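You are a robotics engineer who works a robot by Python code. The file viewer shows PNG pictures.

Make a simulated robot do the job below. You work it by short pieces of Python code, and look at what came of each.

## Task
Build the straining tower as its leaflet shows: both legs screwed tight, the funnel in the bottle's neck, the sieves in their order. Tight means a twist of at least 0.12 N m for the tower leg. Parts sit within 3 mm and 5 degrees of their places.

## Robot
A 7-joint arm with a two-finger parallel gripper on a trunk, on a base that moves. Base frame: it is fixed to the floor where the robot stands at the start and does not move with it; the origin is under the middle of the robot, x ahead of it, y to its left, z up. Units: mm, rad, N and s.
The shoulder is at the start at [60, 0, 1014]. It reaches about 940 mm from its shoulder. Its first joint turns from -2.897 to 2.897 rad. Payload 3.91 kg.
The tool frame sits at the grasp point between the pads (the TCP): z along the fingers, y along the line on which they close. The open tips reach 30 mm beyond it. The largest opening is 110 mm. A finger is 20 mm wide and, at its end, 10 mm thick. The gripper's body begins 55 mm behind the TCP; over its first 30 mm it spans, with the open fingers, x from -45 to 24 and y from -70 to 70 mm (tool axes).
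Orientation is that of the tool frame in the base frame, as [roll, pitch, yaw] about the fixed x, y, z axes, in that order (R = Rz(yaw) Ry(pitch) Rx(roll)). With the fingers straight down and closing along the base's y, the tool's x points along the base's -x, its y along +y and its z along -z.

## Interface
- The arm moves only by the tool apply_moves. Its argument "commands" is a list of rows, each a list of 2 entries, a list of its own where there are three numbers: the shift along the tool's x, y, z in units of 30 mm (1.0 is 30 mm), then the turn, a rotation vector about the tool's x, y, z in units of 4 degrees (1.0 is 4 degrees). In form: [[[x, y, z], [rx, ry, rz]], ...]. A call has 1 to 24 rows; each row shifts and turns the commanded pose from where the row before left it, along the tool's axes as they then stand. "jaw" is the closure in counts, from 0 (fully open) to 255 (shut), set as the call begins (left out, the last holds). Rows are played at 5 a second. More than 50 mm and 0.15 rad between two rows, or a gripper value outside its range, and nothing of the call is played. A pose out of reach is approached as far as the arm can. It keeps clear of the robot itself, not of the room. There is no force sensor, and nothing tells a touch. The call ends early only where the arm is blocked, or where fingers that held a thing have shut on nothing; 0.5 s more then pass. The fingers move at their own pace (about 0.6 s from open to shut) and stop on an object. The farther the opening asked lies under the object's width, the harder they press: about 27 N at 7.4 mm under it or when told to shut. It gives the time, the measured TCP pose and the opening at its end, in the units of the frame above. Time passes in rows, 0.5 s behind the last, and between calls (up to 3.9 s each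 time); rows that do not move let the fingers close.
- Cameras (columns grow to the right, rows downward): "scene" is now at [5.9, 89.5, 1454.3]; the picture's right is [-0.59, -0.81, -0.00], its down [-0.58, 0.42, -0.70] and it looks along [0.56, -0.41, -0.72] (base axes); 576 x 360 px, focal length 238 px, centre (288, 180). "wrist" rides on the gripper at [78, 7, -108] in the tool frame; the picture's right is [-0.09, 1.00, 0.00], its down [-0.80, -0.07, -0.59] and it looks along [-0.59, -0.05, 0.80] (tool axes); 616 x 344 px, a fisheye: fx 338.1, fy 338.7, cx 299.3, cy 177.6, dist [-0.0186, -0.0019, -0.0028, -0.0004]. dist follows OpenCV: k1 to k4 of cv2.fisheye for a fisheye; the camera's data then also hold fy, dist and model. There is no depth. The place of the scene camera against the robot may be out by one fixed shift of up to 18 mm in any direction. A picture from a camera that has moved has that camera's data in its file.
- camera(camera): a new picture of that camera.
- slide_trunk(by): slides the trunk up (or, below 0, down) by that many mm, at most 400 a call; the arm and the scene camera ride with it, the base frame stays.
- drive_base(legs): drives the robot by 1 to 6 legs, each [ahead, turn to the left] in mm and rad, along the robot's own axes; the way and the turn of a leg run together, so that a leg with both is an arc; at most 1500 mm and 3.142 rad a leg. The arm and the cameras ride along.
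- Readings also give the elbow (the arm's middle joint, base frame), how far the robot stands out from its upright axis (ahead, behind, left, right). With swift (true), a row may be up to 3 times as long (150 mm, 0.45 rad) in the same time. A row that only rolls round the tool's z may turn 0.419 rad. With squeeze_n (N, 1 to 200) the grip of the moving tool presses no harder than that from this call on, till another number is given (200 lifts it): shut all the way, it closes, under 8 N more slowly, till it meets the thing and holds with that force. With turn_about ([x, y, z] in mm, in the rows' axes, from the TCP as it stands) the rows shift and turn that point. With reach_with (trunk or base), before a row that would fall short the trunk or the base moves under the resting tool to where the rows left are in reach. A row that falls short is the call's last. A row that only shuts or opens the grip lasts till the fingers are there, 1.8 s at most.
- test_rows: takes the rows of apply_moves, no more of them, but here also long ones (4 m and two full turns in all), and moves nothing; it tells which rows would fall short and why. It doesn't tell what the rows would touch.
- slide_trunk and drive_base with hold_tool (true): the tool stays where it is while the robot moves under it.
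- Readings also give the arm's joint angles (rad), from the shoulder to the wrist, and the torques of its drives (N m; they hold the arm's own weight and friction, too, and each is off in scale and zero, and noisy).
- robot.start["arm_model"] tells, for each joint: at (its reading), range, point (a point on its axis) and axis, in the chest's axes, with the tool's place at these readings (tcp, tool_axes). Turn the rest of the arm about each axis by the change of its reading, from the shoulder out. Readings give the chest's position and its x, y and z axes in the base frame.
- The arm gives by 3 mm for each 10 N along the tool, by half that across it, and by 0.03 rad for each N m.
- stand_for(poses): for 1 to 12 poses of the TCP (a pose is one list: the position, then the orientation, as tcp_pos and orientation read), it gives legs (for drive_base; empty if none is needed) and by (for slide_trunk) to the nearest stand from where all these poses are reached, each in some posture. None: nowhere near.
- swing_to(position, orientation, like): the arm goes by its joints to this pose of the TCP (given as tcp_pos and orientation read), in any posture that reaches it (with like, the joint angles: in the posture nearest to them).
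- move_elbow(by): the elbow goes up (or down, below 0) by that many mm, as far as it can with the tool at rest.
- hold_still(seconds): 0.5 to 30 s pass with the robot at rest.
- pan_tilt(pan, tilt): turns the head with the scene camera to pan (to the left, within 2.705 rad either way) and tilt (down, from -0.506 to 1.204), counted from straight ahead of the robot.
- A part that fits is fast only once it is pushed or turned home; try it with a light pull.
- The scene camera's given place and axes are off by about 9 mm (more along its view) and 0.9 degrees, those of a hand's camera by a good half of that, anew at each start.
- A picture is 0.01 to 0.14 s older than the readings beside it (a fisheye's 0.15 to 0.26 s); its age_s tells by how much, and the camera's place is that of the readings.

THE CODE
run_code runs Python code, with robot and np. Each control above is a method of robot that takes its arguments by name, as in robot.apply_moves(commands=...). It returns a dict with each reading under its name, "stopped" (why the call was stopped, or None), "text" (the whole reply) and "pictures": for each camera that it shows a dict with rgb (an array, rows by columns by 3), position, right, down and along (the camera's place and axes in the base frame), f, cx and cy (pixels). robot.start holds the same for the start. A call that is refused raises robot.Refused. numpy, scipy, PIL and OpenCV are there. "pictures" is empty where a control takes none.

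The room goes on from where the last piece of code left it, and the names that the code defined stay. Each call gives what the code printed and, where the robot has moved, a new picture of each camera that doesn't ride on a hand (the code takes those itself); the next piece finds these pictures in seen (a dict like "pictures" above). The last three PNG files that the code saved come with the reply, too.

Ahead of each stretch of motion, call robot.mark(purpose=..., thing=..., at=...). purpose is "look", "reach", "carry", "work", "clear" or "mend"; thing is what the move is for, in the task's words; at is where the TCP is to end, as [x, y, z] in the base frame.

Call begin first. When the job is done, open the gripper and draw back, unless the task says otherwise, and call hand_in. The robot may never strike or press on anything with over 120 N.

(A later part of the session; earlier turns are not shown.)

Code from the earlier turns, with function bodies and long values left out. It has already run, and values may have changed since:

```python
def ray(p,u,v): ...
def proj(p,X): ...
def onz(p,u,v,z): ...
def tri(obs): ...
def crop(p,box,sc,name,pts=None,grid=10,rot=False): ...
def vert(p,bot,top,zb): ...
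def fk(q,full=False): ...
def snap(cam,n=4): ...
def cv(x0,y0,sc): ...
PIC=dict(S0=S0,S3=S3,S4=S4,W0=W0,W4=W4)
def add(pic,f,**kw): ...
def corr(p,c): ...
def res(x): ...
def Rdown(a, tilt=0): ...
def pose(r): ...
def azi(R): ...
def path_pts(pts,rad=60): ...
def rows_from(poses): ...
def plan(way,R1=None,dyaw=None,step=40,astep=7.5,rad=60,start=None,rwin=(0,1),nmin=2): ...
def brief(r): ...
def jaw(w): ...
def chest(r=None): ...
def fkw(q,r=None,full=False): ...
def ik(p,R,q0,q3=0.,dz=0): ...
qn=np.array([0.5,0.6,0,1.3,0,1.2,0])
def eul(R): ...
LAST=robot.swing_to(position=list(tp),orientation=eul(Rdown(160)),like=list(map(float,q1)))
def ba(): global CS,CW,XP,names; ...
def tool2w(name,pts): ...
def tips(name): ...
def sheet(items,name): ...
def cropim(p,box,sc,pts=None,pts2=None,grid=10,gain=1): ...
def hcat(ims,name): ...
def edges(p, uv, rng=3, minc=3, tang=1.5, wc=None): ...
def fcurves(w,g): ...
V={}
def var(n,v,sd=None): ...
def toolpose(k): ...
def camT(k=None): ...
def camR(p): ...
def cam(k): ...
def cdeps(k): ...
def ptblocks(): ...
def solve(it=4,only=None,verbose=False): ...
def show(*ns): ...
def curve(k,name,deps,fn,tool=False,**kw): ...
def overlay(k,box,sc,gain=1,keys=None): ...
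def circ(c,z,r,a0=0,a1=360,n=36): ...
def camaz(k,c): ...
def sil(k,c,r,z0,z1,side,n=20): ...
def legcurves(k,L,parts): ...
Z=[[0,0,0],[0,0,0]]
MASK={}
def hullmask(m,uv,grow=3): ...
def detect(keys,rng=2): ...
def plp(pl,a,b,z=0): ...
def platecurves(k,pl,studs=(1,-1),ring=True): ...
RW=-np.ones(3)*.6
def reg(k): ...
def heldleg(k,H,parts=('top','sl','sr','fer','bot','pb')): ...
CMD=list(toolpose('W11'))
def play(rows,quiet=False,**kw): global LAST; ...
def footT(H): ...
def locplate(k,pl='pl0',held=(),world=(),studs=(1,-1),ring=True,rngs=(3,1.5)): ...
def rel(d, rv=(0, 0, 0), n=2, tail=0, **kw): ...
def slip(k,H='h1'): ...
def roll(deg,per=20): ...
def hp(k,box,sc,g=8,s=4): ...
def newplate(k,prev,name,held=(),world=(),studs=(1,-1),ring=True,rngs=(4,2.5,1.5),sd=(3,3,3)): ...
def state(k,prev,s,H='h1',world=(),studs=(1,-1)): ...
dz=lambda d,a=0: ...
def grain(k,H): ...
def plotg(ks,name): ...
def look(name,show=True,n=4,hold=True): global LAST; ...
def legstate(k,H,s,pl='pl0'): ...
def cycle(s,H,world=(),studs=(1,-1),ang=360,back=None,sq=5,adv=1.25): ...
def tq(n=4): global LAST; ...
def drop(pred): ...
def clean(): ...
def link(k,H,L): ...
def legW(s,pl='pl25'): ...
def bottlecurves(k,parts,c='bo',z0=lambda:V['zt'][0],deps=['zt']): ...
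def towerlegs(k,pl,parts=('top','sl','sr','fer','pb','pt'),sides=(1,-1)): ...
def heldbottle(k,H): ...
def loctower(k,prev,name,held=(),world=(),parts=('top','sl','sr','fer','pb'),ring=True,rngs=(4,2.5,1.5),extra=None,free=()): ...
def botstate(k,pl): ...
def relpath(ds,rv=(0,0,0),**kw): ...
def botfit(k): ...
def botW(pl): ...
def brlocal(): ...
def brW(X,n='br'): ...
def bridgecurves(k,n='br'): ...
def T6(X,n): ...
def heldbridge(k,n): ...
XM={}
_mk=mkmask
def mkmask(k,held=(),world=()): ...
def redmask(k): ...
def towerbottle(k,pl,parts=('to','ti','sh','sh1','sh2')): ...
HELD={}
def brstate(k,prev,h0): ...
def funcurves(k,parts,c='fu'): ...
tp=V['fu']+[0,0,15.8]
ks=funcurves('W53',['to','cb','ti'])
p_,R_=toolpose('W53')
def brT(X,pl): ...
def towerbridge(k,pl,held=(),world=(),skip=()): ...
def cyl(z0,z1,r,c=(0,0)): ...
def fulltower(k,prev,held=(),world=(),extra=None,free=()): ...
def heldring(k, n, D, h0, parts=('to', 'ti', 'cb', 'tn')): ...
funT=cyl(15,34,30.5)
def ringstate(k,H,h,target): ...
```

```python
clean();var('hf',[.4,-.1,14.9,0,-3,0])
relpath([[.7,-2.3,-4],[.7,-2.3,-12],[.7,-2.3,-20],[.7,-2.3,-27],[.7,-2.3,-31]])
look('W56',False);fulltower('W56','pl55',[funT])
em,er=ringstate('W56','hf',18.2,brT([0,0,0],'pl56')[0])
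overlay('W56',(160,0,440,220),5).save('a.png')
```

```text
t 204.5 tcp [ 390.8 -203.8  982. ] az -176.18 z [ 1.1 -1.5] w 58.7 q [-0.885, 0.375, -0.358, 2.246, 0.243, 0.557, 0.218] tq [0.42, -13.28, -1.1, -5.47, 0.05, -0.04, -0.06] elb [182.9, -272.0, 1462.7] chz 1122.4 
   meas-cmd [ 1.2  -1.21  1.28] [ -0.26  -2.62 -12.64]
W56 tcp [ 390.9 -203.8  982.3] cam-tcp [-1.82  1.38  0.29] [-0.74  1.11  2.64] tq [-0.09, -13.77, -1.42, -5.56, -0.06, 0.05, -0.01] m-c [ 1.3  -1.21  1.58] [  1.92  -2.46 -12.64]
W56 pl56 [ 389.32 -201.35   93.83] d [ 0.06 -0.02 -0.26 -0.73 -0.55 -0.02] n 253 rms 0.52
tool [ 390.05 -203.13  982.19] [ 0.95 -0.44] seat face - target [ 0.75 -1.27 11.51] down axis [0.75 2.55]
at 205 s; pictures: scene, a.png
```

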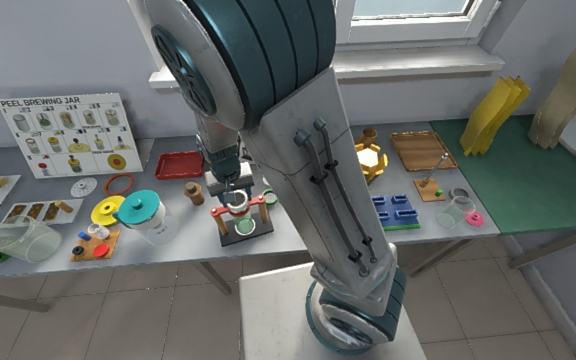

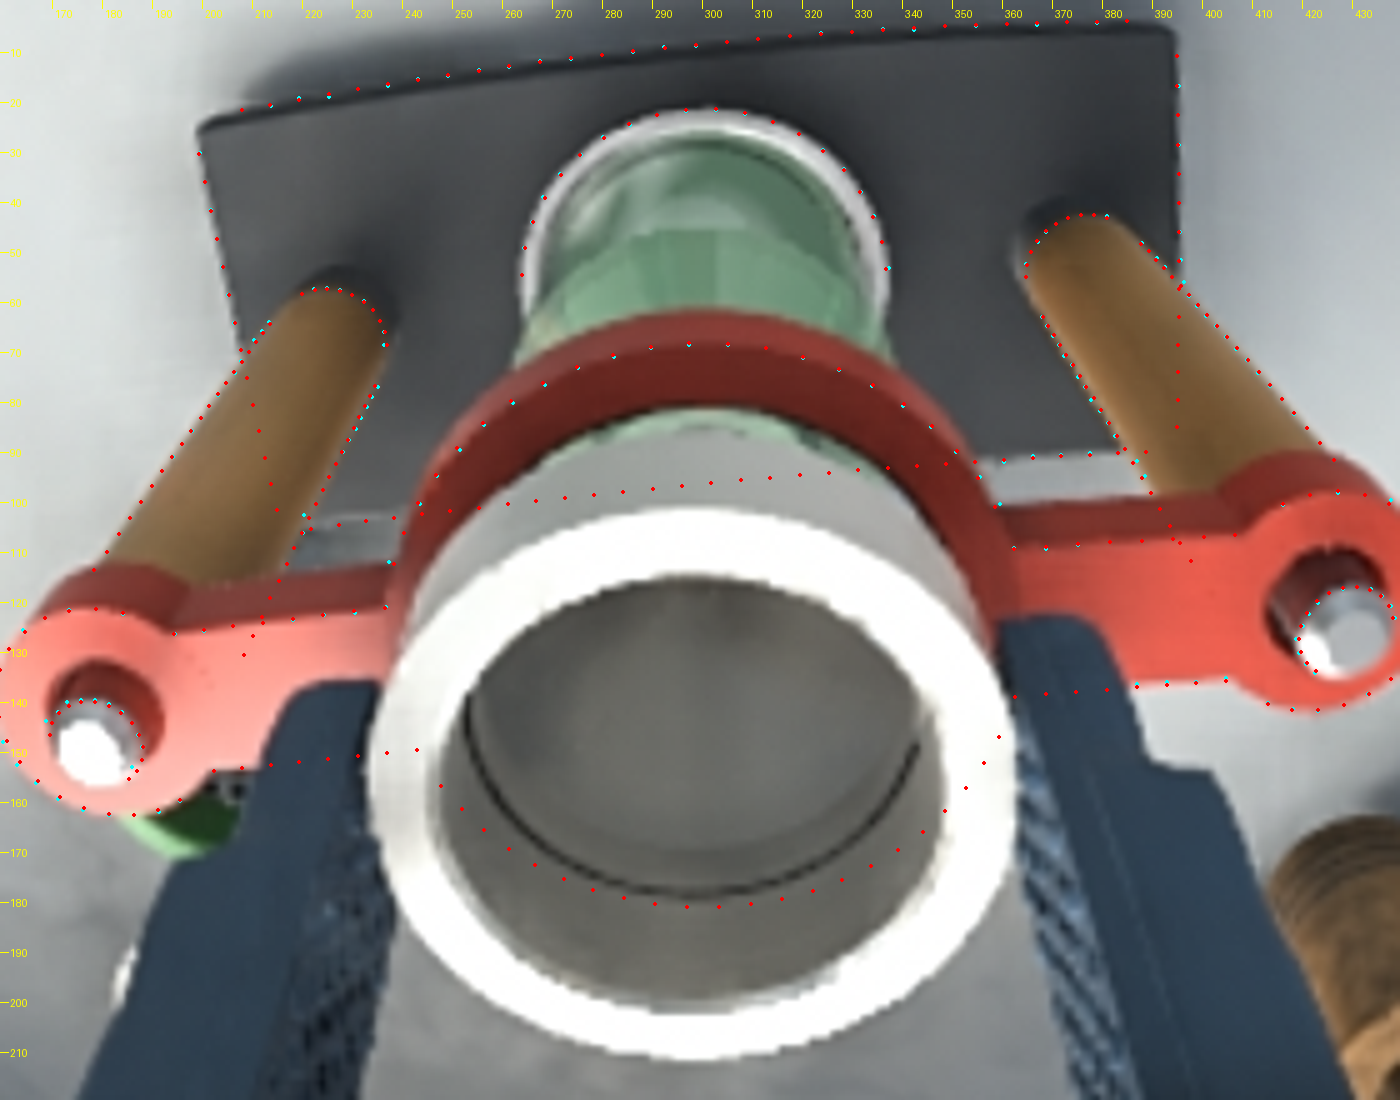

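```python
relpath([[-.65,1.05,-1.5],[-.65,1.05,-4.5],[-.65,1.05,-8],[-.65,1.05,-11],[-.65,1.05,-13.2]])
look('W57',False);fulltower('W57','pl56',[funT]);heldring('W57','hWW57',lambda:V['fud'],[0,0,15.3,0,0,0])
em,er=ringstate('W57','hf',18.2,brT([0,0,0],'pl57')[0])
cropim(PIC['W57'],(140,0,470,230),4).save('a.png')
S5=snap('scene',6);cropim(S5,(200,165,290,255),11).save('b.png')
```

```text
t 206.1 tcp [ 389.8 -203.4  969.5] az -176.13 z [ 1.1 -1.5] w 58.7 q [-0.873, 0.401, -0.342, 2.251, 0.26, 0.522, 0.206] tq [-0.13, -11.6, -1.6, -3.67, -0.16, 0.08, 0.03] elb [193.2, -267.0, 1458.6] chz 1122.5 
   meas-cmd [ 0.89 -1.82  1.98] [ -0.26  -2.62 -11.64]
W57 tcp [ 389.8 -203.4  969.5] cam-tcp [-0.65  0.64  0.82] [-0.54 -0.36  0.02] tq [0.31, -12.32, -1.41, -3.88, -0.09, 0.18, -0.02] m-c [ 0.89 -1.82  1.98] [ -0.26  -2.62 -11.64]
W57 pl57 [ 389.26 -201.68   93.81] d [ 0.01  0.03  0.74 -0.46 -2.56 -0.07] n 239 rms 0.62
hWW57 [ 0.92  0.02 13.84  0.   -0.57  3.5 ]
tool [ 389.48 -203.05  970.65] [ 3.84 -2.25] seat face - target [ 0.34 -0.92 -0.02] down axis [3.64 0.74]
at 207 s; pictures: scene, a.png, b.png
```

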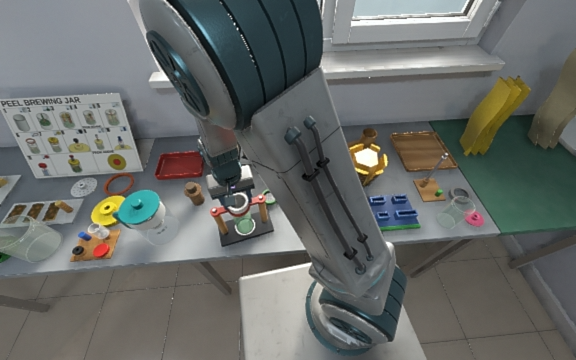

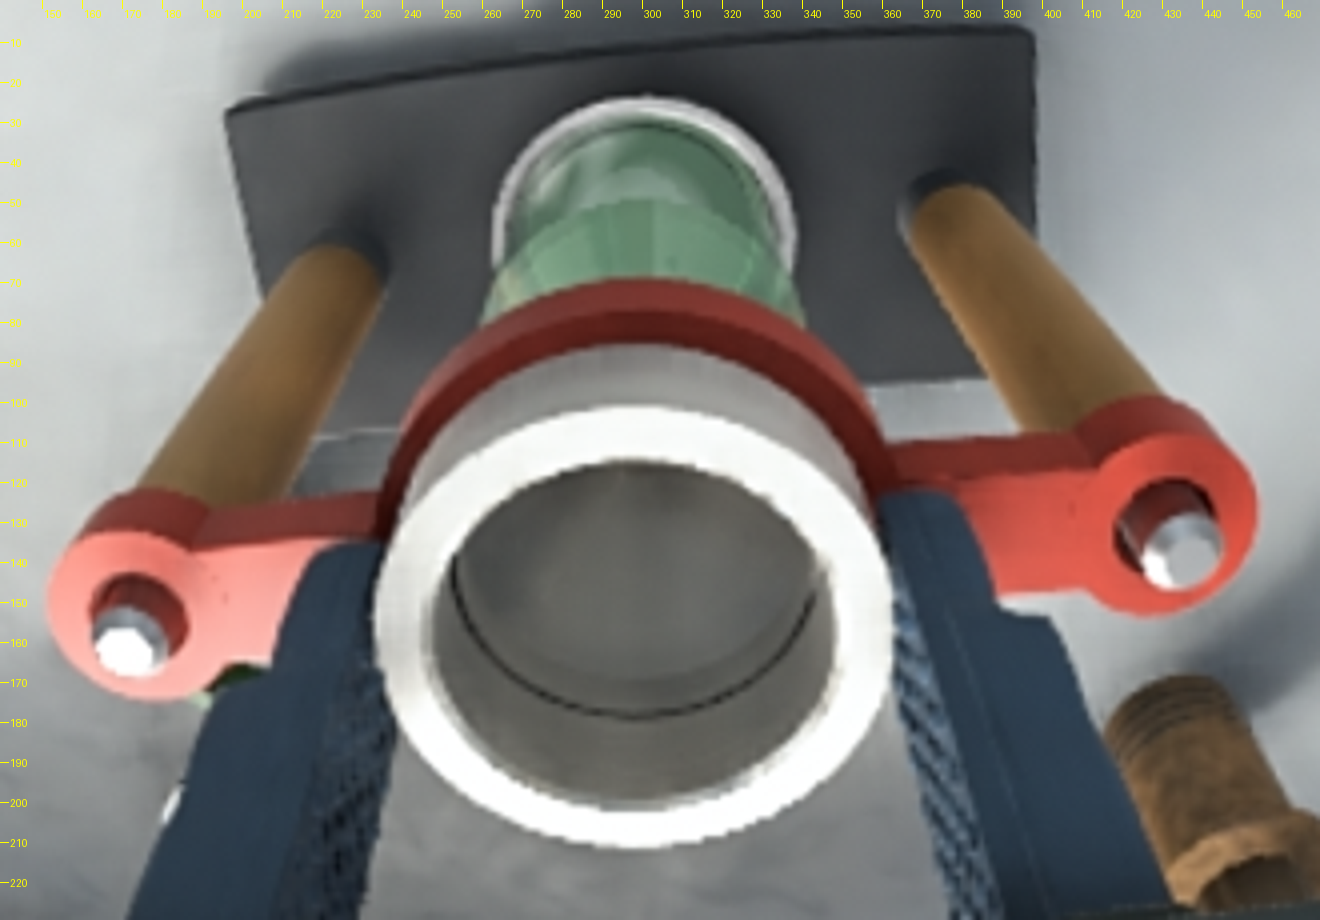

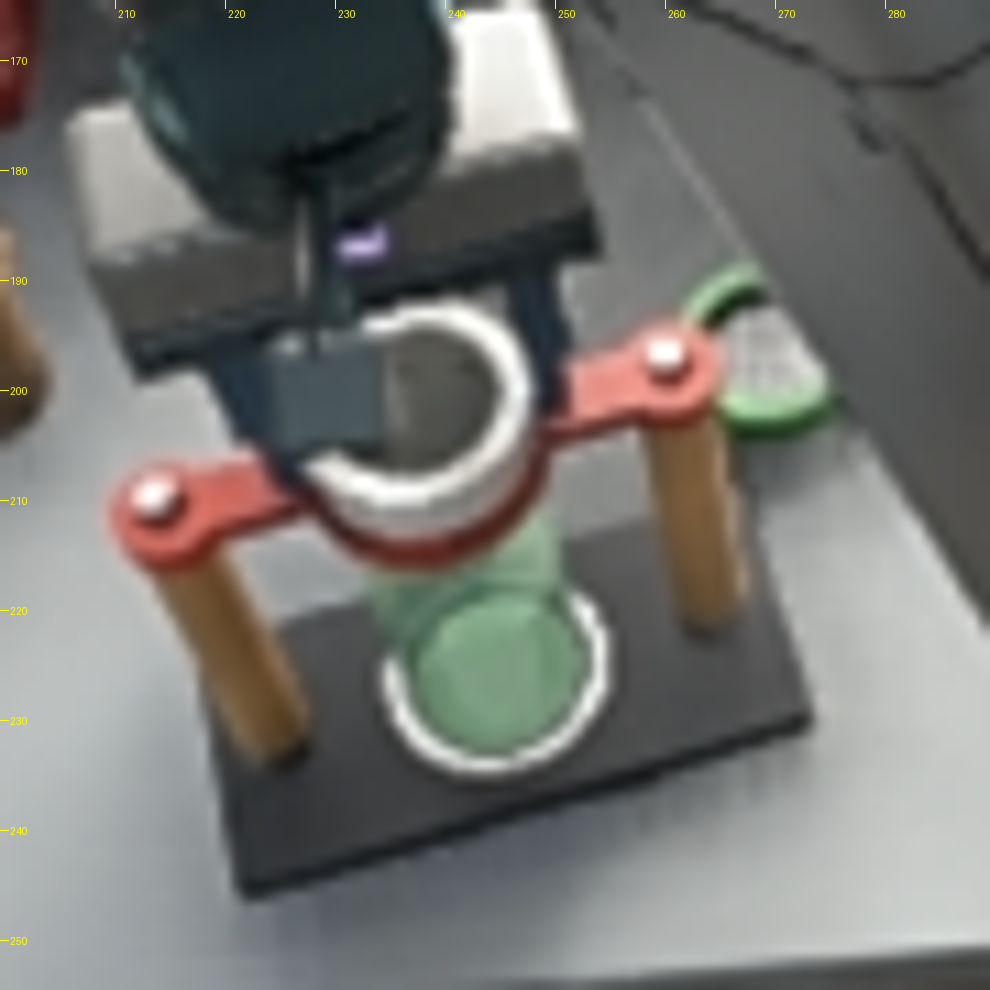

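```python
clean()
for dzz in(0,-160,-250,-300):
    print(dzz)
    for p_,a in [([420,-478,813],184),([321,-420,813],184),([321,-420,880],184),([484,-306,813],184),([570,-325,815],184),([389,-201,990],184),([389,-201,1090],184)]:
        q,e=ik(np.array(p_,float),Rdown(a),qn,dz=dzz);print('  ',p_,q,round(e,1),fkw(q,full=True)[2][3]+[0,0,dzz])
rows=rows_from([pose(LAST),(np.array([389,-201,1030.]),Rdown(184)),(np.array([420,-478,1000.]),Rdown(184)),(np.array([420,-478,813.]),Rdown(184)),(np.array([321,-420,950.]),Rdown(184)),(np.array([321,-420,813.]),Rdown(184))])
print(robot.test_rows(commands=rows)['text'])
```

```text
0
   [420, -478, 813] [ 0.18  0.79  0.    2.25  0.    0.1  -0.31] 0.0 [ 348.76 -460.54 1362.33]
   [321, -420, 813] [ 0.06  0.77 -0.    2.56 -0.   -0.19 -0.18] 0.0 [ 349.93 -423.12 1368.85]
   [321, -420, 880] [ 0.05  0.53 -0.01  2.57  0.04  0.07 -0.23] 13.4 [ 283.35 -414.61 1431.26]
   [484, -306, 813] [-0.25  0.84  0.    2.05  0.    0.25  0.13] 0.0 [ 362.54 -330.07 1347.56]
   [570, -325, 815] [-0.18  0.93  0.    1.76  0.    0.45  0.06] 0.0 [ 385.01 -348.64 1318.6 ]
   [389, -201, 990] [-0.58  0.33  0.    2.24  0.    0.57  0.45] 0.0 [ 197.96 -310.9  1469.53]
   [389, -201, 1090] [-0.58  0.14  0.    2.14  0.    0.86  0.45] 0.0 [ 137.14 -345.93 1493.77]
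-160
   [420, -478, 813] [ 0.18  0.35  0.    2.28  0.    0.51 -0.31] 0.0 [ 222.77 -429.9  1305.62]
   [321, -420, 813] [ 0.06  0.19  0.    2.57  0.    0.41 -0.18] 10.8 [ 166.52 -402.39 1328.95]
   [321, -420, 880] [ 0.06 -0.04  0.    2.54  0.    0.64 -0.18] 0.0 [  83.59 -392.97 1343.55]
   [484, -306, 813] [-0.25  0.46  0.    2.08  0.    0.6   0.13] 0.0 [ 259.59 -350.58 1285.57]
   [570, -325, 815] [-0.18  0.61  0.    1.79  0.    0.74  0.06] 0.0 [ 307.18 -358.63 1251.81]
   [389, -201, 990] [-0.58  0.05  0.    2.05  0.    1.04  0.45] 0.0 [ 110.85 -361.08 1339.75]
   [389, -201, 1090] [-0.58 -0.02  0.    1.83  0.    1.33  0.45] 0.0 [  86.72 -374.98 1343.04]
-250
   [420, -478, 813] [ 0.18  0.16  0.    2.2   0.    0.78 -0.31] 0.0 [ 155.65 -413.57 1241.4 ]
   [321, -420, 813] [ 0.06 -0.09  0.    2.51  0.    0.73 -0.18] 0.0 [  61.68 -390.49 1254.27]
   [321, -420, 880] [ 0.06 -0.22  0.    2.4   0.    0.97 -0.18] 0.0 [  12.68 -384.94 1251.28]
   [484, -306, 813] [-0.25  0.3   0.    2.01  0.    0.84  0.13] 0.0 [ 204.51 -361.56 1224.74]
   [570, -325, 815] [-0.18  0.48  0.    1.72  0.    0.95  0.06] 0.0 [ 265.86 -363.93 1193.  ]
   [389, -201, 990] [-0.58 -0.01  0.    1.86  0.    1.3   0.45] 0.0 [  88.02 -374.23 1252.91]
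   [389, -201, 1090] [-0.58 -0.02  0.    1.58  0.    1.58  0.45] 0.0 [  86.04 -375.37 1253.1 ]
-300
   [420, -478, 813] [ 0.18  0.08  0.    2.14  0.    0.93 -0.31] 0.0 [ 126.15 -406.39 1198.18]
   [321, -420, 813] [ 0.06 -0.2   0.    2.43  0.    0.91 -0.18] 0.0 [  23.06 -386.11 1202.45]
   [321, -420, 880] [ 0.06 -0.29  0.    2.29  0.    1.14 -0.18] 0.0 [ -10.42 -382.32 1197.62]
   [484, -306, 813] [-0.25  0.23  0.    1.94  0.    0.97  0.13] 0.0 [ 179.65 -366.51 1184.29]
   [570, -325, 815] [-0.18  0.42  0.    1.65  0.    1.07  0.06] 0.0 [ 247.24 -366.32 1154.4 ]
   [389, -201, 990] [-0.58 -0.03  0.    1.73  0.    1.44  0.45] 0.0 [  83.95 -376.57 1203.28]
   [389, -201, 1090] [-0.58  0.01  0.    1.41  0.    1.73  0.45] 0.0 [  94.67 -370.41 1202.18]
would fall short: row 4, 5 (row 4: joint 4 at its end (1 is at the shoulder); short by 32.0 mm and 0.0 rad; another posture of the arm reaches the last pose; with reach_with the robot looks for a place from which the rows are in reach)
at 207 s; pictures: scene
```

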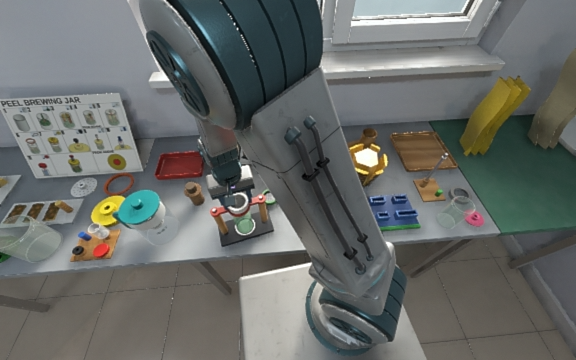

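```python
robot.mark(purpose="clear",thing="funnel",at=[389,-202,1022])
relpath([[0,1.0,0.8]],quiet=True)
p0,R0w=toolpose('W57')
play([Z]+plan([p0+[0,0,52]],dyaw=0,step=20,start=(p0,R0w)),jaw=jaw(78))
look('W58',False)
add('W45',cv(0,0,2.5));Bl=V['Pblue'];print(Bl)
robot.mark(purpose="reach",thing="blue sieve",at=[float(Bl[0]),float(Bl[1]),814])
r=robot.drive_base(legs=[[-130,0]],hold_tool=True);LAST=r;brief(r);print(r['chest position'],r['chest axes']);CMD[:]=pose(r)
if not r['stopped']:
    play(plan([[Bl[0],Bl[1]+60,1022],[Bl[0],Bl[1],995]],Rdown(184),step=42,rad=50))
    r=robot.slide_trunk(by=-130);LAST=r;brief(r);CMD[:]=pose(r)
    look('W59')
cropim(PIC['W58'],(160,0,440,200),5).save('a.png')
```

```text
t 208.6 tcp [ 387.9 -201.9 1021.5] az -176.13 z [-5.   0.3] w 77.5 q [-0.92, 0.286, -0.387, 2.218, 0.176, 0.67, 0.284] tq [-0.03, -11.78, -1.2, -6.36, -0.05, 0.09, -0.02] elb [162.6, -289.3, 1478.6] chz 1122.4 
   meas-cmd [-1.28 -1.27  1.18] [  1.48   3.53 -11.65]
W58 tcp [ 388.3 -201.8 1021.2] cam-tcp [1.23 0.48 0.26] [ 1.52 -0.71  0.35] tq [0.06, -12.1, -1.11, -6.16, -0.01, 0.01, -0.06] m-c [-0.88 -1.17  0.88] [  1.48   3.53 -11.65]
[ 419.42 -477.66  796.73]
t 212.5 tcp [ 389.6 -203.7 1020.9] az -176.24 z [-6.  -0.8] w 77.5 q [-0.728, 0.527, -0.384, 1.831, 0.258, 0.836, 0.093] tq [-0.38, -17.02, -2.14, -6.92, 0.0, -0.01, 0.02] elb [110.6, -255.7, 1433.0] chz 1123.4 
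[-130.5, -380.4, 1123.4] [[0.9984, -0.0571, 0.0], [0.0571, 0.9984, -0.0002], [0.0001, 0.0002, 1.0]]
t 214.8 tcp [ 419.7 -476.7  992.8] az -176.18 z [3.9 1.9] w 77.5 q [-0.178, 0.585, -0.405, 1.836, 0.316, 0.782, -0.518] tq [-0.4, -18.24, -2.61, -6.21, -0.16, -0.06, 0.0] elb [168.4, -368.3, 1422.1] chz 1123.6 
   meas-cmd [ 0.28  0.96 -2.2 ] [ 1.86 -3.88 -3.22]
t 216.9 tcp [ 419.7 -476.3  864.8] az -176.18 z [3.9 1.9] w 77.5 q [-0.176, 0.581, -0.403, 1.836, 0.311, 0.782, -0.513] tq [0.39, -17.5, -2.01, -6.23, 0.02, -0.04, -0.06] elb [168.2, -370.9, 1294.7] chz 995.7 
W59 tcp [ 419.4 -476.3  864.4] cam-tcp [ 0.55 -0.78  0.16] [-2.06  0.57 -0.48] tq [-0.14, -17.53, -2.26, -6.48, -0.03, 0.03, -0.04] m-c [-0.3  0.  -0.4] [0. 0. 0.]
at 217 s; pictures: scene, W59.png, a.png
```

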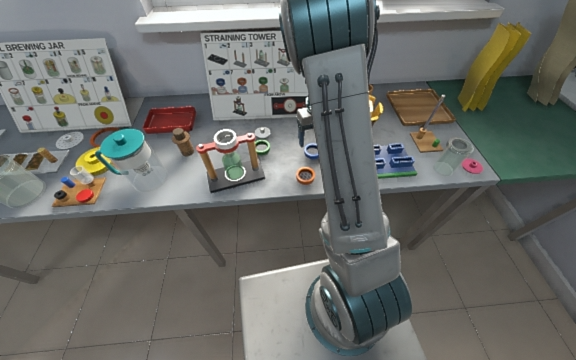

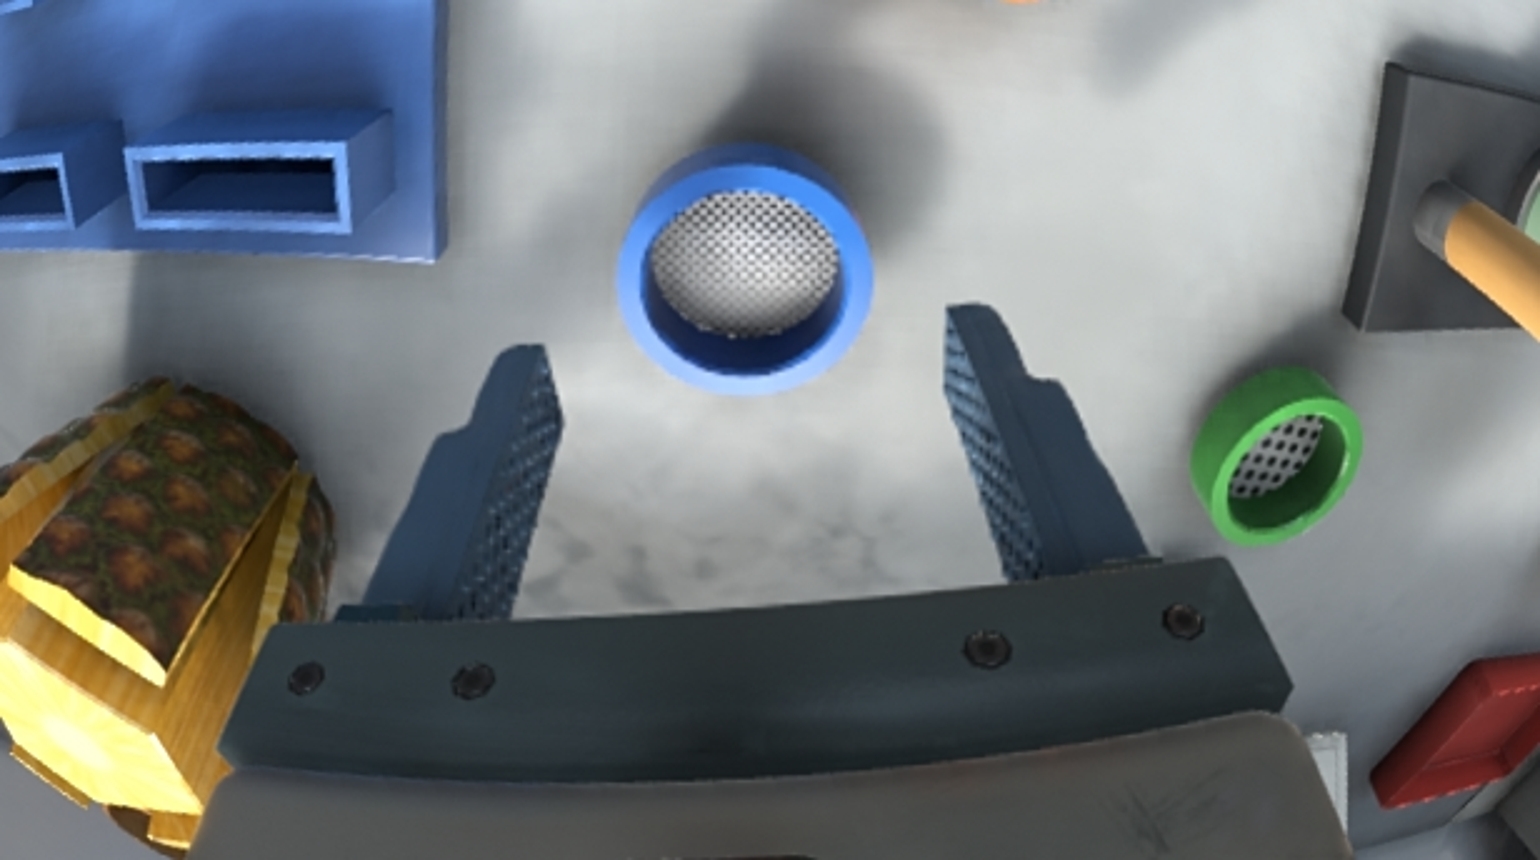

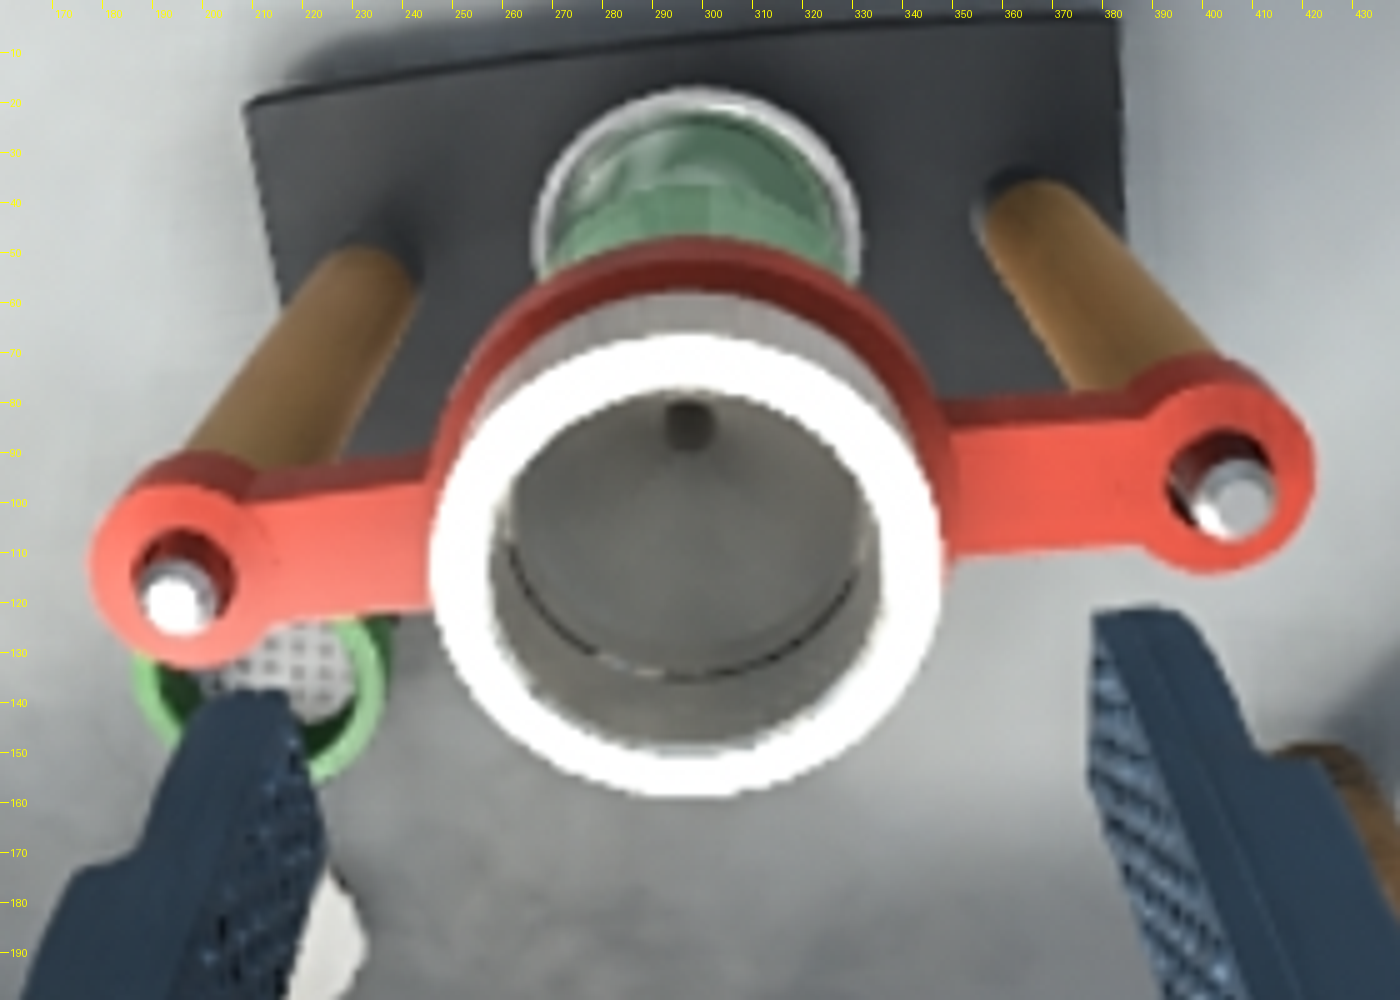

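```python
def stackpos(pl,n): return plp(pl,0,0,V['legdim'][2]+12)+V[n]
def stackring(k,pl,n,dn,parts=('to','cb','tn','ti'),held=()):
    c=lambda:stackpos(pl,n);a,_=camaz(k,c());D=lambda i:V[dn][i]
    m=MASK.get(k);_mk(k,held);m0=MASK[k];MASK[k]=m
    F=dict(to=lambda:circ(c(),c()[2],D(0),a+75,a+285,30),cb=lambda:circ(c(),c()[2]-D(2),D(0),a-55,a+55,16),ti=lambda:circ(c(),c()[2],D(1),a-40,a+40,10),tn=lambda:circ(c(),c()[2],D(0),a-60,a+60,16))
    for q in parts: curve(k,(n,q),[pl,n,dn,'zt','pld','legdim'],F[q],minc=2,mask=m0)
    return [(k,(n,q)) for q in parts]
def stackW(pl,h): C=plp(pl,0,0,V['legdim'][2]+12);return cyl(C[2],C[2]+h,30.5,C)
var('sfun',[0,-1,18.3],[3,3,3])
fulltower('W58','pl57',world=[stackW('pl57',18)],extra=lambda k,n:stackring(k,n,'sfun','fud'),free=['sfun']);show('sfun')
var('svd',[30,24.4,18],[1,1,3])
for c in('blue','green','orange'): var(c,V['P'+c],10)
def svcurves(k,c,parts=('to','cb','tn','ti')):
    a,_=camaz(k,V[c]);D=lambda i:V['svd'][i]
    F=dict(to=lambda:circ(V[c],V[c][2],D(0),a+90,a+270,24),cb=lambda:circ(V[c],V[c][2]-D(2),D(0),a-60,a+60,16),ti=lambda:circ(V[c],V[c][2],D(1),a-40,a+40,10),tn=lambda:circ(V[c],V[c][2],D(0),a-55,a+55,14))
    for q in parts: curve(k,(c,q),[c,'svd'],F[q],minc=2)
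    return [(k,(c,q)) for q in parts]
mkmask('W59');V['blue'][:]=onz(cam('W59'),297.7,111.6,797.9)+[-1.5,0,0]
ks=svcurves('W59','blue')+svcurves('W45','blue')+svcurves('W0','blue')+svcurves('W55','blue')+svcurves('W9','green')+svcurves('W59','green')+svcurves('W22','green')+svcurves('W0','orange')+svcurves('W28','orange')+svcurves('W4','orange')
var('pl59',V['pl58'],[1.2,1.2,.2]);ks+=[q for q in platecurves('W59','pl59',(),False) if q[1]!=('plS',1)]
for rng in(4,2.5,1.5): detect(ks,rng);solve(2,verbose=rng<2)
show('blue','green','orange','svd','sfun','fud','brofs','dW59','cw','edge','pl58','pl59')
hcat([overlay('W59',(235,45,360,170),6),overlay('W45',(40,0,150,95),7)],'a.png')
```

```text
W58 pl58 [ 389.58 -201.13   93.82] d [-0.03 -0.05 -0.03 -1.67 -0.2  -0.01] n 311 rms 0.52
sfun [-1.05 -1.43 20.36] +- [0.21 0.15 0.52]
[(('pt', 'W0', 'c3'), 1.5), (('pt', 'W10', 'c4'), 2.0), (('W4', ('stt', 1)), 1.5), (('W4', ('stt', -1)), 2.7), (('W46', ('br', ('hole', -1))), 2.4), (('W48', ('plL', -1)), 2.6), (('W48', ('TL', -1, 'sl')), 2.1), (('W51', ('plL', -1)), 2.6), (('W55', ('plL', -1)), 2.3), (('W57', ('TL', -1, 'sr')), 2.8), (('W58', ('sfun', 'ti')), 1.9), (('W55', ('blue', 'tn')), 2.2)]
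blue [ 418.71 -477.51  799.62] +- [0.34 0.34 0.56]
green [ 483.52 -306.28  800.31] +- [0.32 0.37 0.6 ]
orange [ 321.39 -419.91  799.95] +- [0.43 0.36 0.6 ]
svd [30.02 24.19 17.76] +- [0.06 0.11 0.17]
sfun [-0.7  -1.46 19.59] +- [0.42 0.16 0.95]
fud [30.06 24.2  17.7  16.  ] +- [0.14 0.14 0.31 5.  ]
brofs [-0.36 -0.64  0.1   0.09] +- [0.14 0.07 0.32 0.04]
dW59 [-0.88 -0.39  0.06  0.98  0.44 -1.11] +- [0.39 0.36 0.41 1.63 1.84 1.76]
cw [ 1.23 -3.51 -9.33  1.08 -6.48 14.31] +- [0.11 0.13 0.42 0.6  0.61 0.55]
edge [296.86   0.17 773.68] +- [0.44 0.   0.62]
pl58 [ 389.54 -201.11   93.8 ] +- [0.9  0.88 0.19]
pl59 [ 388.9  -201.14   93.8 ] +- [0.49 0.51 0.16]
at 217 s; pictures: a.png
```

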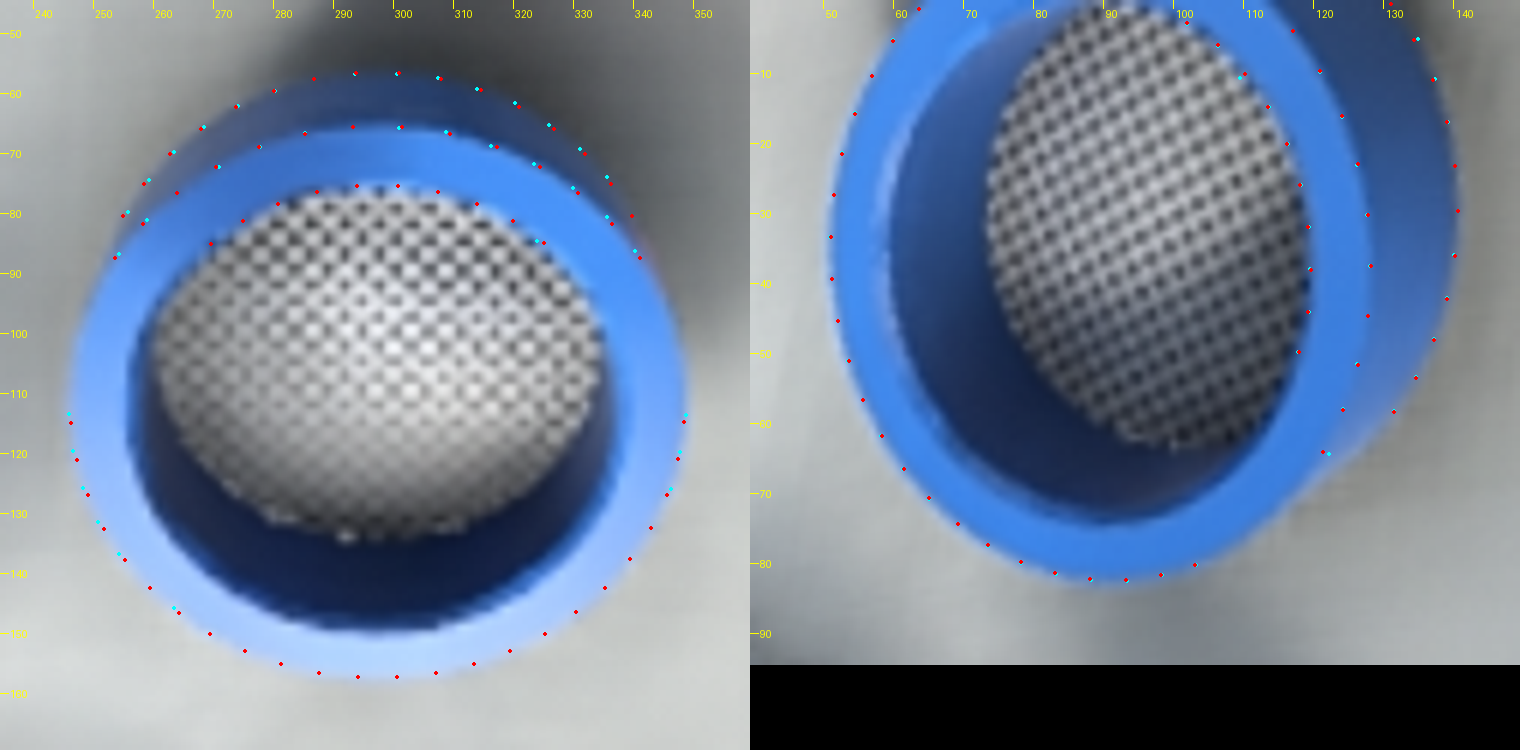

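```python
def descend_sieve(c,k0,k1):
    tp=np.r_[V[c][:2],799.9+15.3]
    play(plan([tp+[0,0,25],tp],Rdown(184),step=16,start=toolpose(k0),rwin=(0,.5)))
    return check_sieve(c,k1)
def check_sieve(c,k1):
    look(k1,False);mkmask(k1);ks=svcurves(k1,c)
    detect([q for q in ks if q[1][1] in('to',)],7);solve(3,only=['d'+k1])
    for rng in(4,2.5,1.5): detect(ks,rng);solve(3,only=['d'+k1])
    show('d'+k1);p_,R_=toolpose(k1);print(p_,R_[:,2]*1000,(V[c]-p_)@R_,V[c]-p_)
    overlay(k1,(180,40,420,230),4).save('a.png');return V[c]-p_
dv=descend_sieve('blue','W59','W60')
```

```text
t 218.7 tcp [ 419.  -477.8  815.8] az -175.78 z [ 2.1 -1.4] w 77.5 q [-0.136, 0.667, -0.353, 1.859, 0.351, 0.674, -0.557] tq [0.15, -19.17, -2.29, -5.49, 0.0, -0.05, -0.05] elb [192.1, -375.3, 1270.8] chz 995.7 
   meas-cmd [-0.64 -1.07  0.34] [-1.5  -1.38  2.42]
W60 tcp [ 418.9 -477.9  816.1] cam-tcp [-0.89 -0.3   0.12] [1.37 0.32 3.52] tq [-0.06, -19.03, -2.28, -5.77, -0.06, 0.01, -0.01] m-c [-0.74 -1.17  0.64] [-1.42 -2.38  2.42]
dW60 [-0.7  -0.41 -2.11  0.02 -0.06  0.01] +- [0.14 0.09 0.28 1.93 1.87 3.  ]
[ 417.75 -478.46  814.05] [    3.01    -0.66 -1000.  ] [-0.98  0.88 14.43] [  0.95   0.94 -14.43]
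at 219 s; pictures: scene, a.png
```

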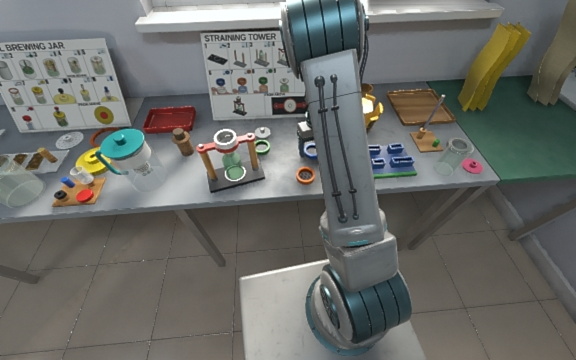

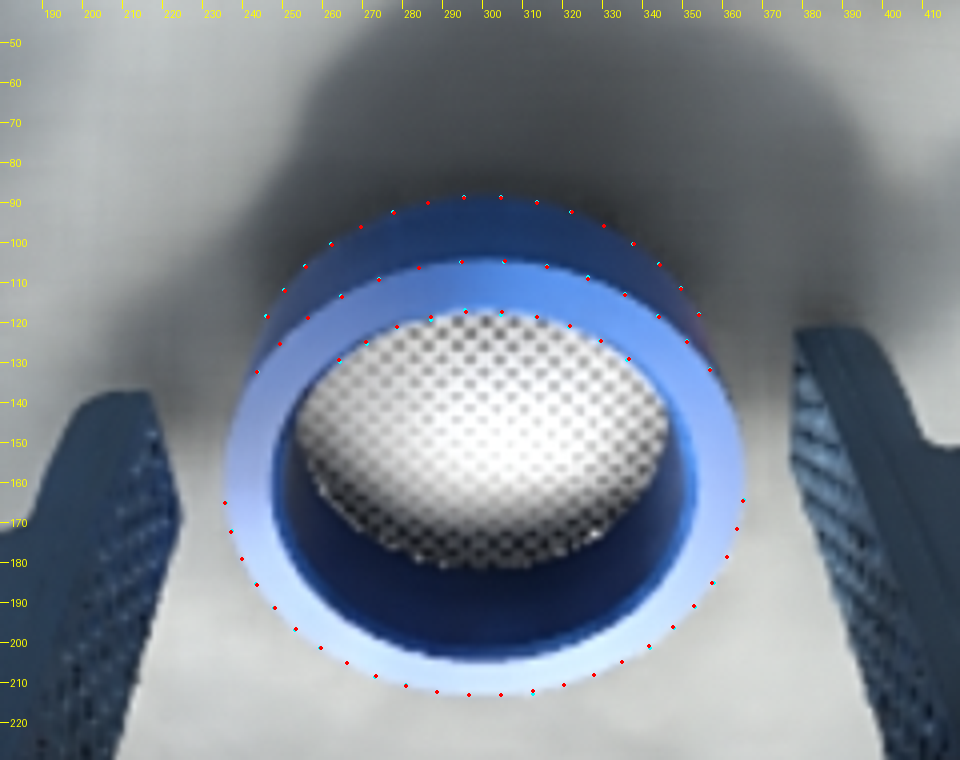

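```python
def carry_sieve(name,dv,kg,k1,htop,prev,wlim=(56,61),below=40.8):
    rel([dv[0]*.7,dv[1]*.7,0],n=1,tail=3,jaw=255,squeeze_n=20)
    look(kg,False)
    if not wlim[0]<LAST['width']<wlim[1]: print('no grip');return
    C=np.r_[V[prev][:2]+[-.2,-1.0],plp(prev,0,0,V['legdim'][2]+12)[2]+htop]
    robot.mark(purpose="carry",thing=name,at=[float(C[0]),float(C[1]),float(C[2]+below-8)])
    st=toolpose(kg);u=np.r_[(C-st[0])[:2],0];L=np.linalg.norm(u);u/=L;zt_=C[2]+below
    via=np.r_[(C-u*min(135,L-5))[:2],zt_+40]
    rows=plan([st[0]+[0,0,70],via,[C[0],C[1],zt_+40],[C[0],C[1],zt_+5]],Rdown(184),step=32,rad=50,start=st,rwin=(.1,.8));print(len(rows))
    play(rows);look(k1,False)
carry_sieve('blue sieve',dv,'W61','W62',18.3,'pl59')
svT=cyl(14,34,30.5)
heldring('W61','hW61',lambda:V['svd'],[0,0,14.8,0,0,0]);heldring('W62','hW62',lambda:V['svd'],[0,0,14.8,0,0,0])
var('sfun',[-.3,-1.46,18.5],[.3,.2,.5])
fulltower('W62','pl59',[svT],[stackW('pl59',18)])
em,er=ringstate('W62','hW62',18,stackpos('pl62','sfun'))
P=cam('W62');c=stackpos('pl62','sfun');overlay('W62',(150,0,450,230),5).save('a.png');cropim(P,(220,50,380,160),8,proj(P,circ(c,c[2],30,n=72))).save('b.png')
```

```text
t 220.8 tcp [ 419.3 -477.6  815.6] az -175.78 z [ 3.1 -1.4] w 58.8 q [-0.138, 0.668, -0.353, 1.855, 0.351, 0.677, -0.553] tq [-0.12, -18.75, -2.32, -5.91, -0.04, 0.05, -0.03] elb [192.2, -373.9, 1270.2] chz 995.7 
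   meas-cmd [-1.01 -1.52  0.14] [-1.42 -2.38  2.42]
W61 tcp [ 419.3 -477.6  815.6] cam-tcp [-0.87 -0.72 -0.51] [2.24 1.96 3.32] tq [0.02, -18.66, -2.25, -6.02, -0.02, 0.05, -0.02] m-c [-1.01 -1.52  0.14] [-1.42 -2.38  2.42]
15
t 224.8 tcp [ 389.7 -199.2 1001.1] az -175.73 z [-2.  -0.7] w 58.8 q [-0.7, 0.374, -0.337, 1.698, 0.138, 1.096, 0.188] tq [-0.49, -16.42, -1.41, -7.76, -0.13, 0.09, 0.0] elb [76.7, -289.1, 1333.4] chz 994.1 
   meas-cmd [-1.83  0.99 -0.72] [-1.03  0.56  8.86]
W62 tcp [ 389.7 -199.4 1001.3] cam-tcp [0.03 1.08 0.9 ] [ 0.48 -1.33  1.6 ] tq [0.18, -16.13, -1.47, -8.2, -0.03, 0.06, -0.03] m-c [-1.83  0.79 -0.52] [-1.17  2.55  8.86]
hW61 [ 0.58  0.01 14.18 -0.    0.59  5.93]
hW62 [ 0.42  0.02 14.47 -0.    0.13  2.28]
W62 pl62 [ 389.77 -200.37   93.89] d [-0.08 -0.07  0.52  0.22 -0.54 -0.  ] n 245 rms 0.44
tool [ 389.63 -198.93 1002.27] [-2.73 -0.43] seat face - target [-0.39  2.87 13.82] down axis [-5.   -0.73]
at 225 s; pictures: scene, a.png, b.png
```

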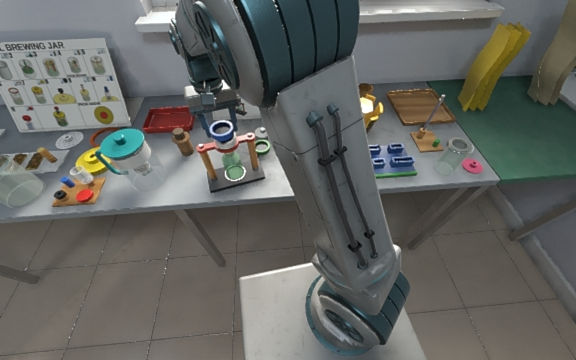

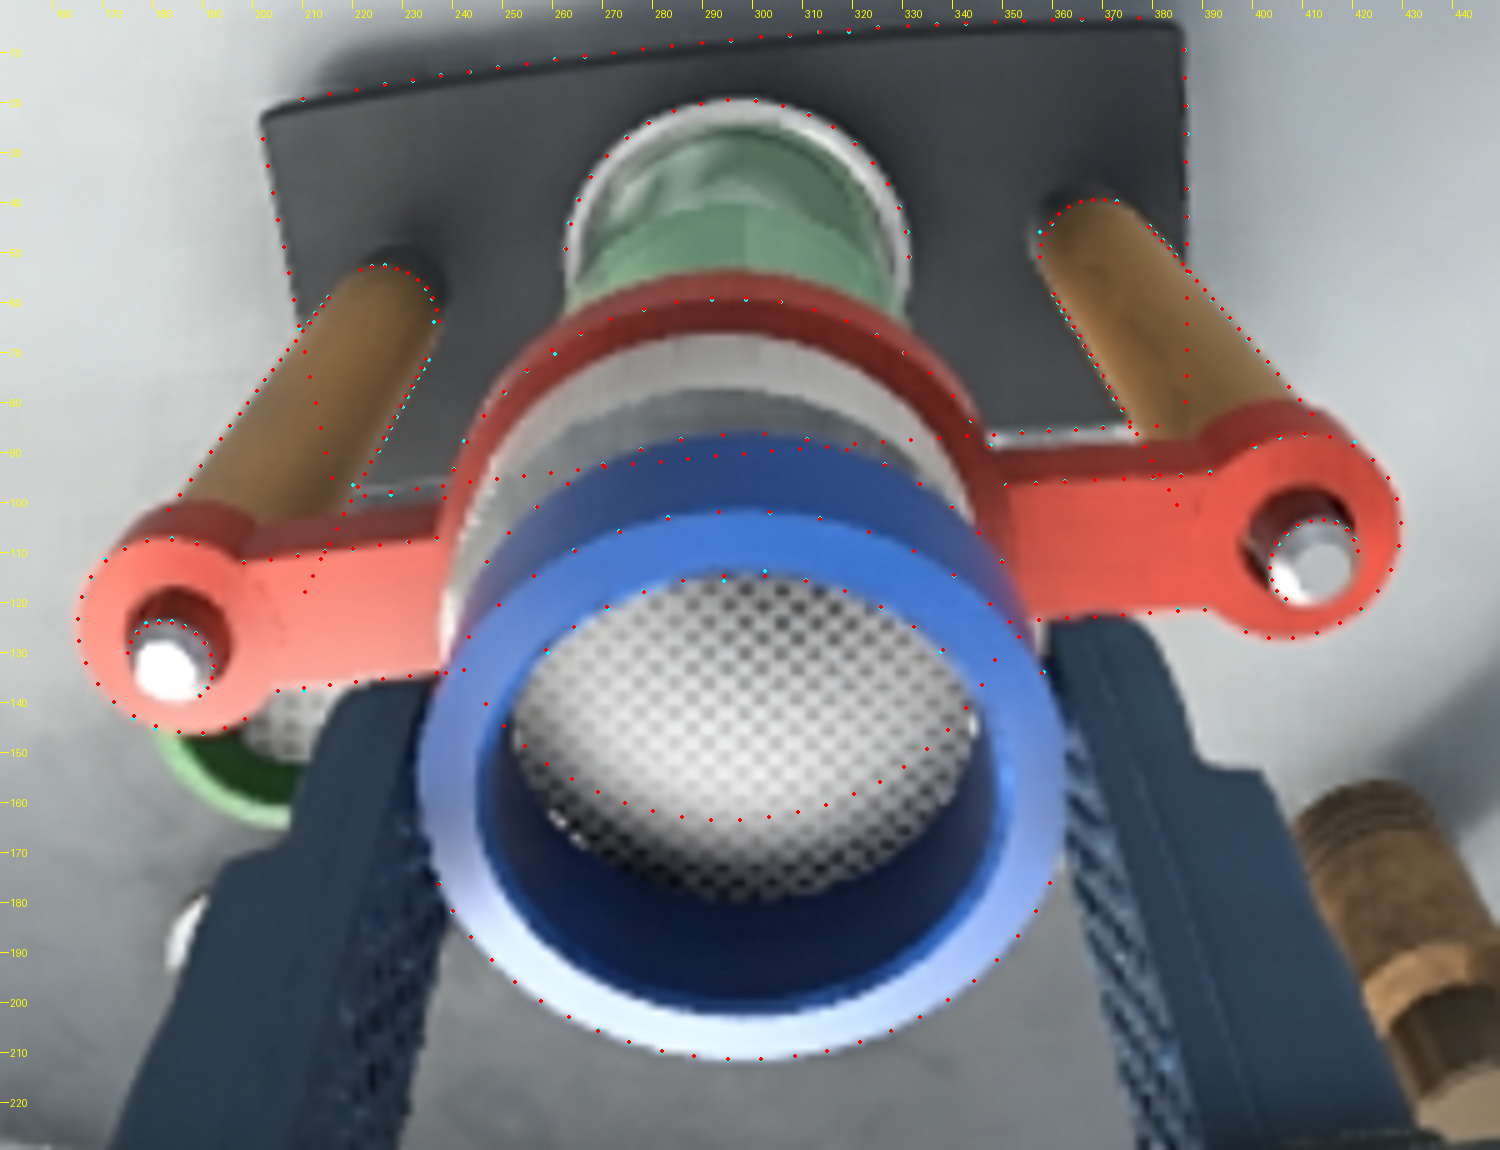

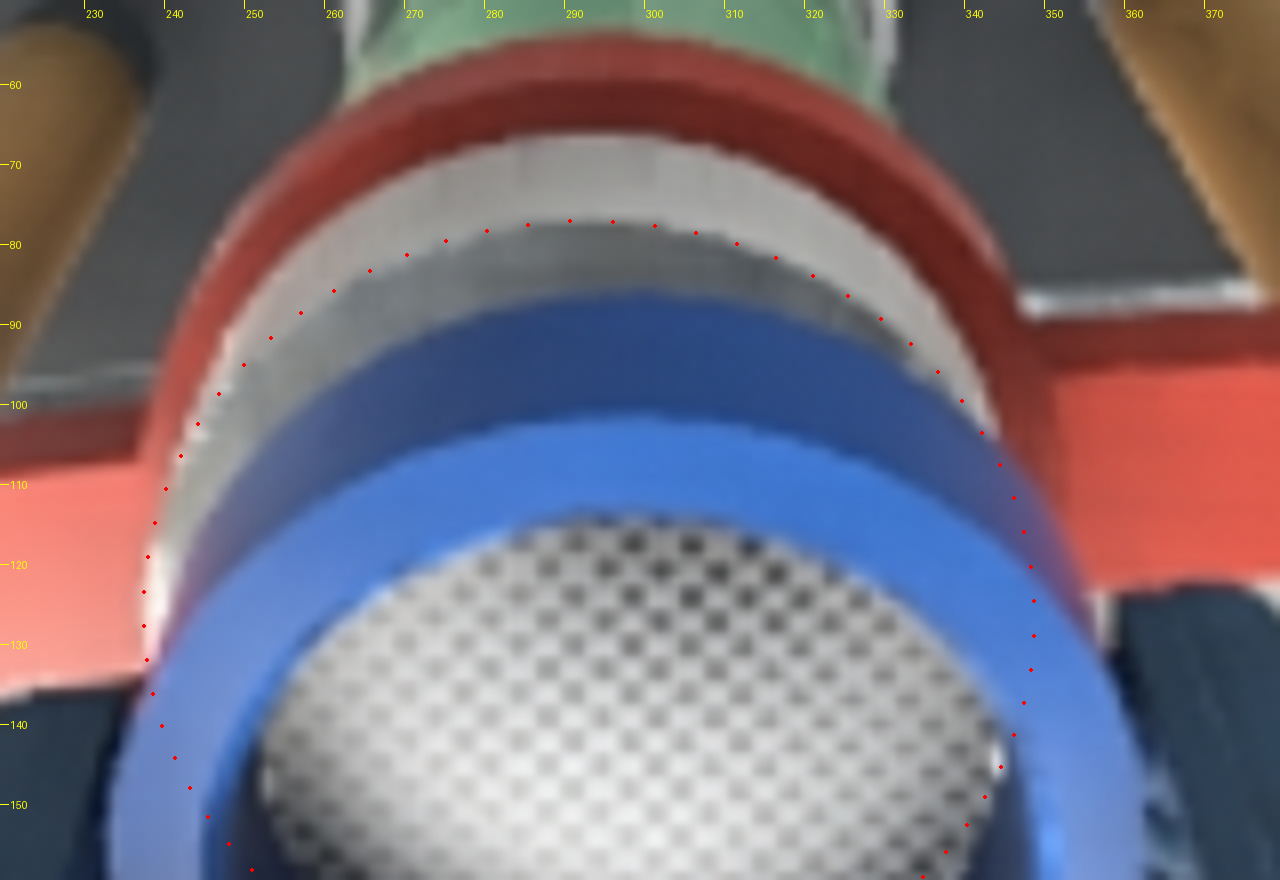

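```python
def stackcheck(k,prev,H,tname,htop,heldT=None,h=18):
    look(k,False);fulltower(k,prev,[svT if heldT is None else heldT],[stackW(prev,htop)])
    return ringstate(k,H,h,stackpos('pl'+k[1:],tname))
relpath([[.3,-1.7,-2],[.3,-1.7,-4.8]])
em,er=stackcheck('W63','pl62','hW62','sfun',18)
def seat(em,aim=(0,.4),over=2.0):
    c=(np.array(aim)-em[:2])*.7;d=em[2]+over
    relpath([[*c,-1],[*c,-d*.35],[*c,-d*.6],[*c,-d*.82],[*c,-d]])
if np.hypot(em[0],em[1]-.4)<.9:
    seat(em);em,er=stackcheck('W64','pl63','hW62','sfun',18);heldring('W64','hW64',lambda:V['svd'],[0,0,14.8,0,0,0])
    cropim(PIC['W64'],(150,0,450,230),4).save('a.png')
```

```text
t 226.0 tcp [ 390.4 -201.9  995.8] az -175.73 z [-3.9 -0.9] w 58.8 q [-0.695, 0.379, -0.337, 1.705, 0.14, 1.084, 0.183] tq [-0.38, -16.2, -1.48, -7.97, -0.09, 0.0, 0.03] elb [76.7, -289.6, 1333.5] chz 994.1 
   meas-cmd [-1.43 -0.01 -1.22] [-1.17  2.55  8.86]
W63 tcp [ 390.4 -202.   996. ] cam-tcp [-0.1   0.54  1.33] [1.55 0.77 0.86] tq [0.11, -16.2, -1.32, -7.92, -0.04, 0.06, -0.02] m-c [-1.43 -0.11 -1.02] [-1.17  2.55  8.86]
W63 pl63 [ 389.65 -201.56   93.87] d [ 0.01  0.11  0.38 -0.6  -1.26 -0.02] n 244 rms 0.46
tool [ 390.36 -201.62  997.05] [-3.07 -0.72] seat face - target [0.45 1.35 8.6 ] down axis [-5.33 -1.01]
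at 226 s; pictures: scene
```

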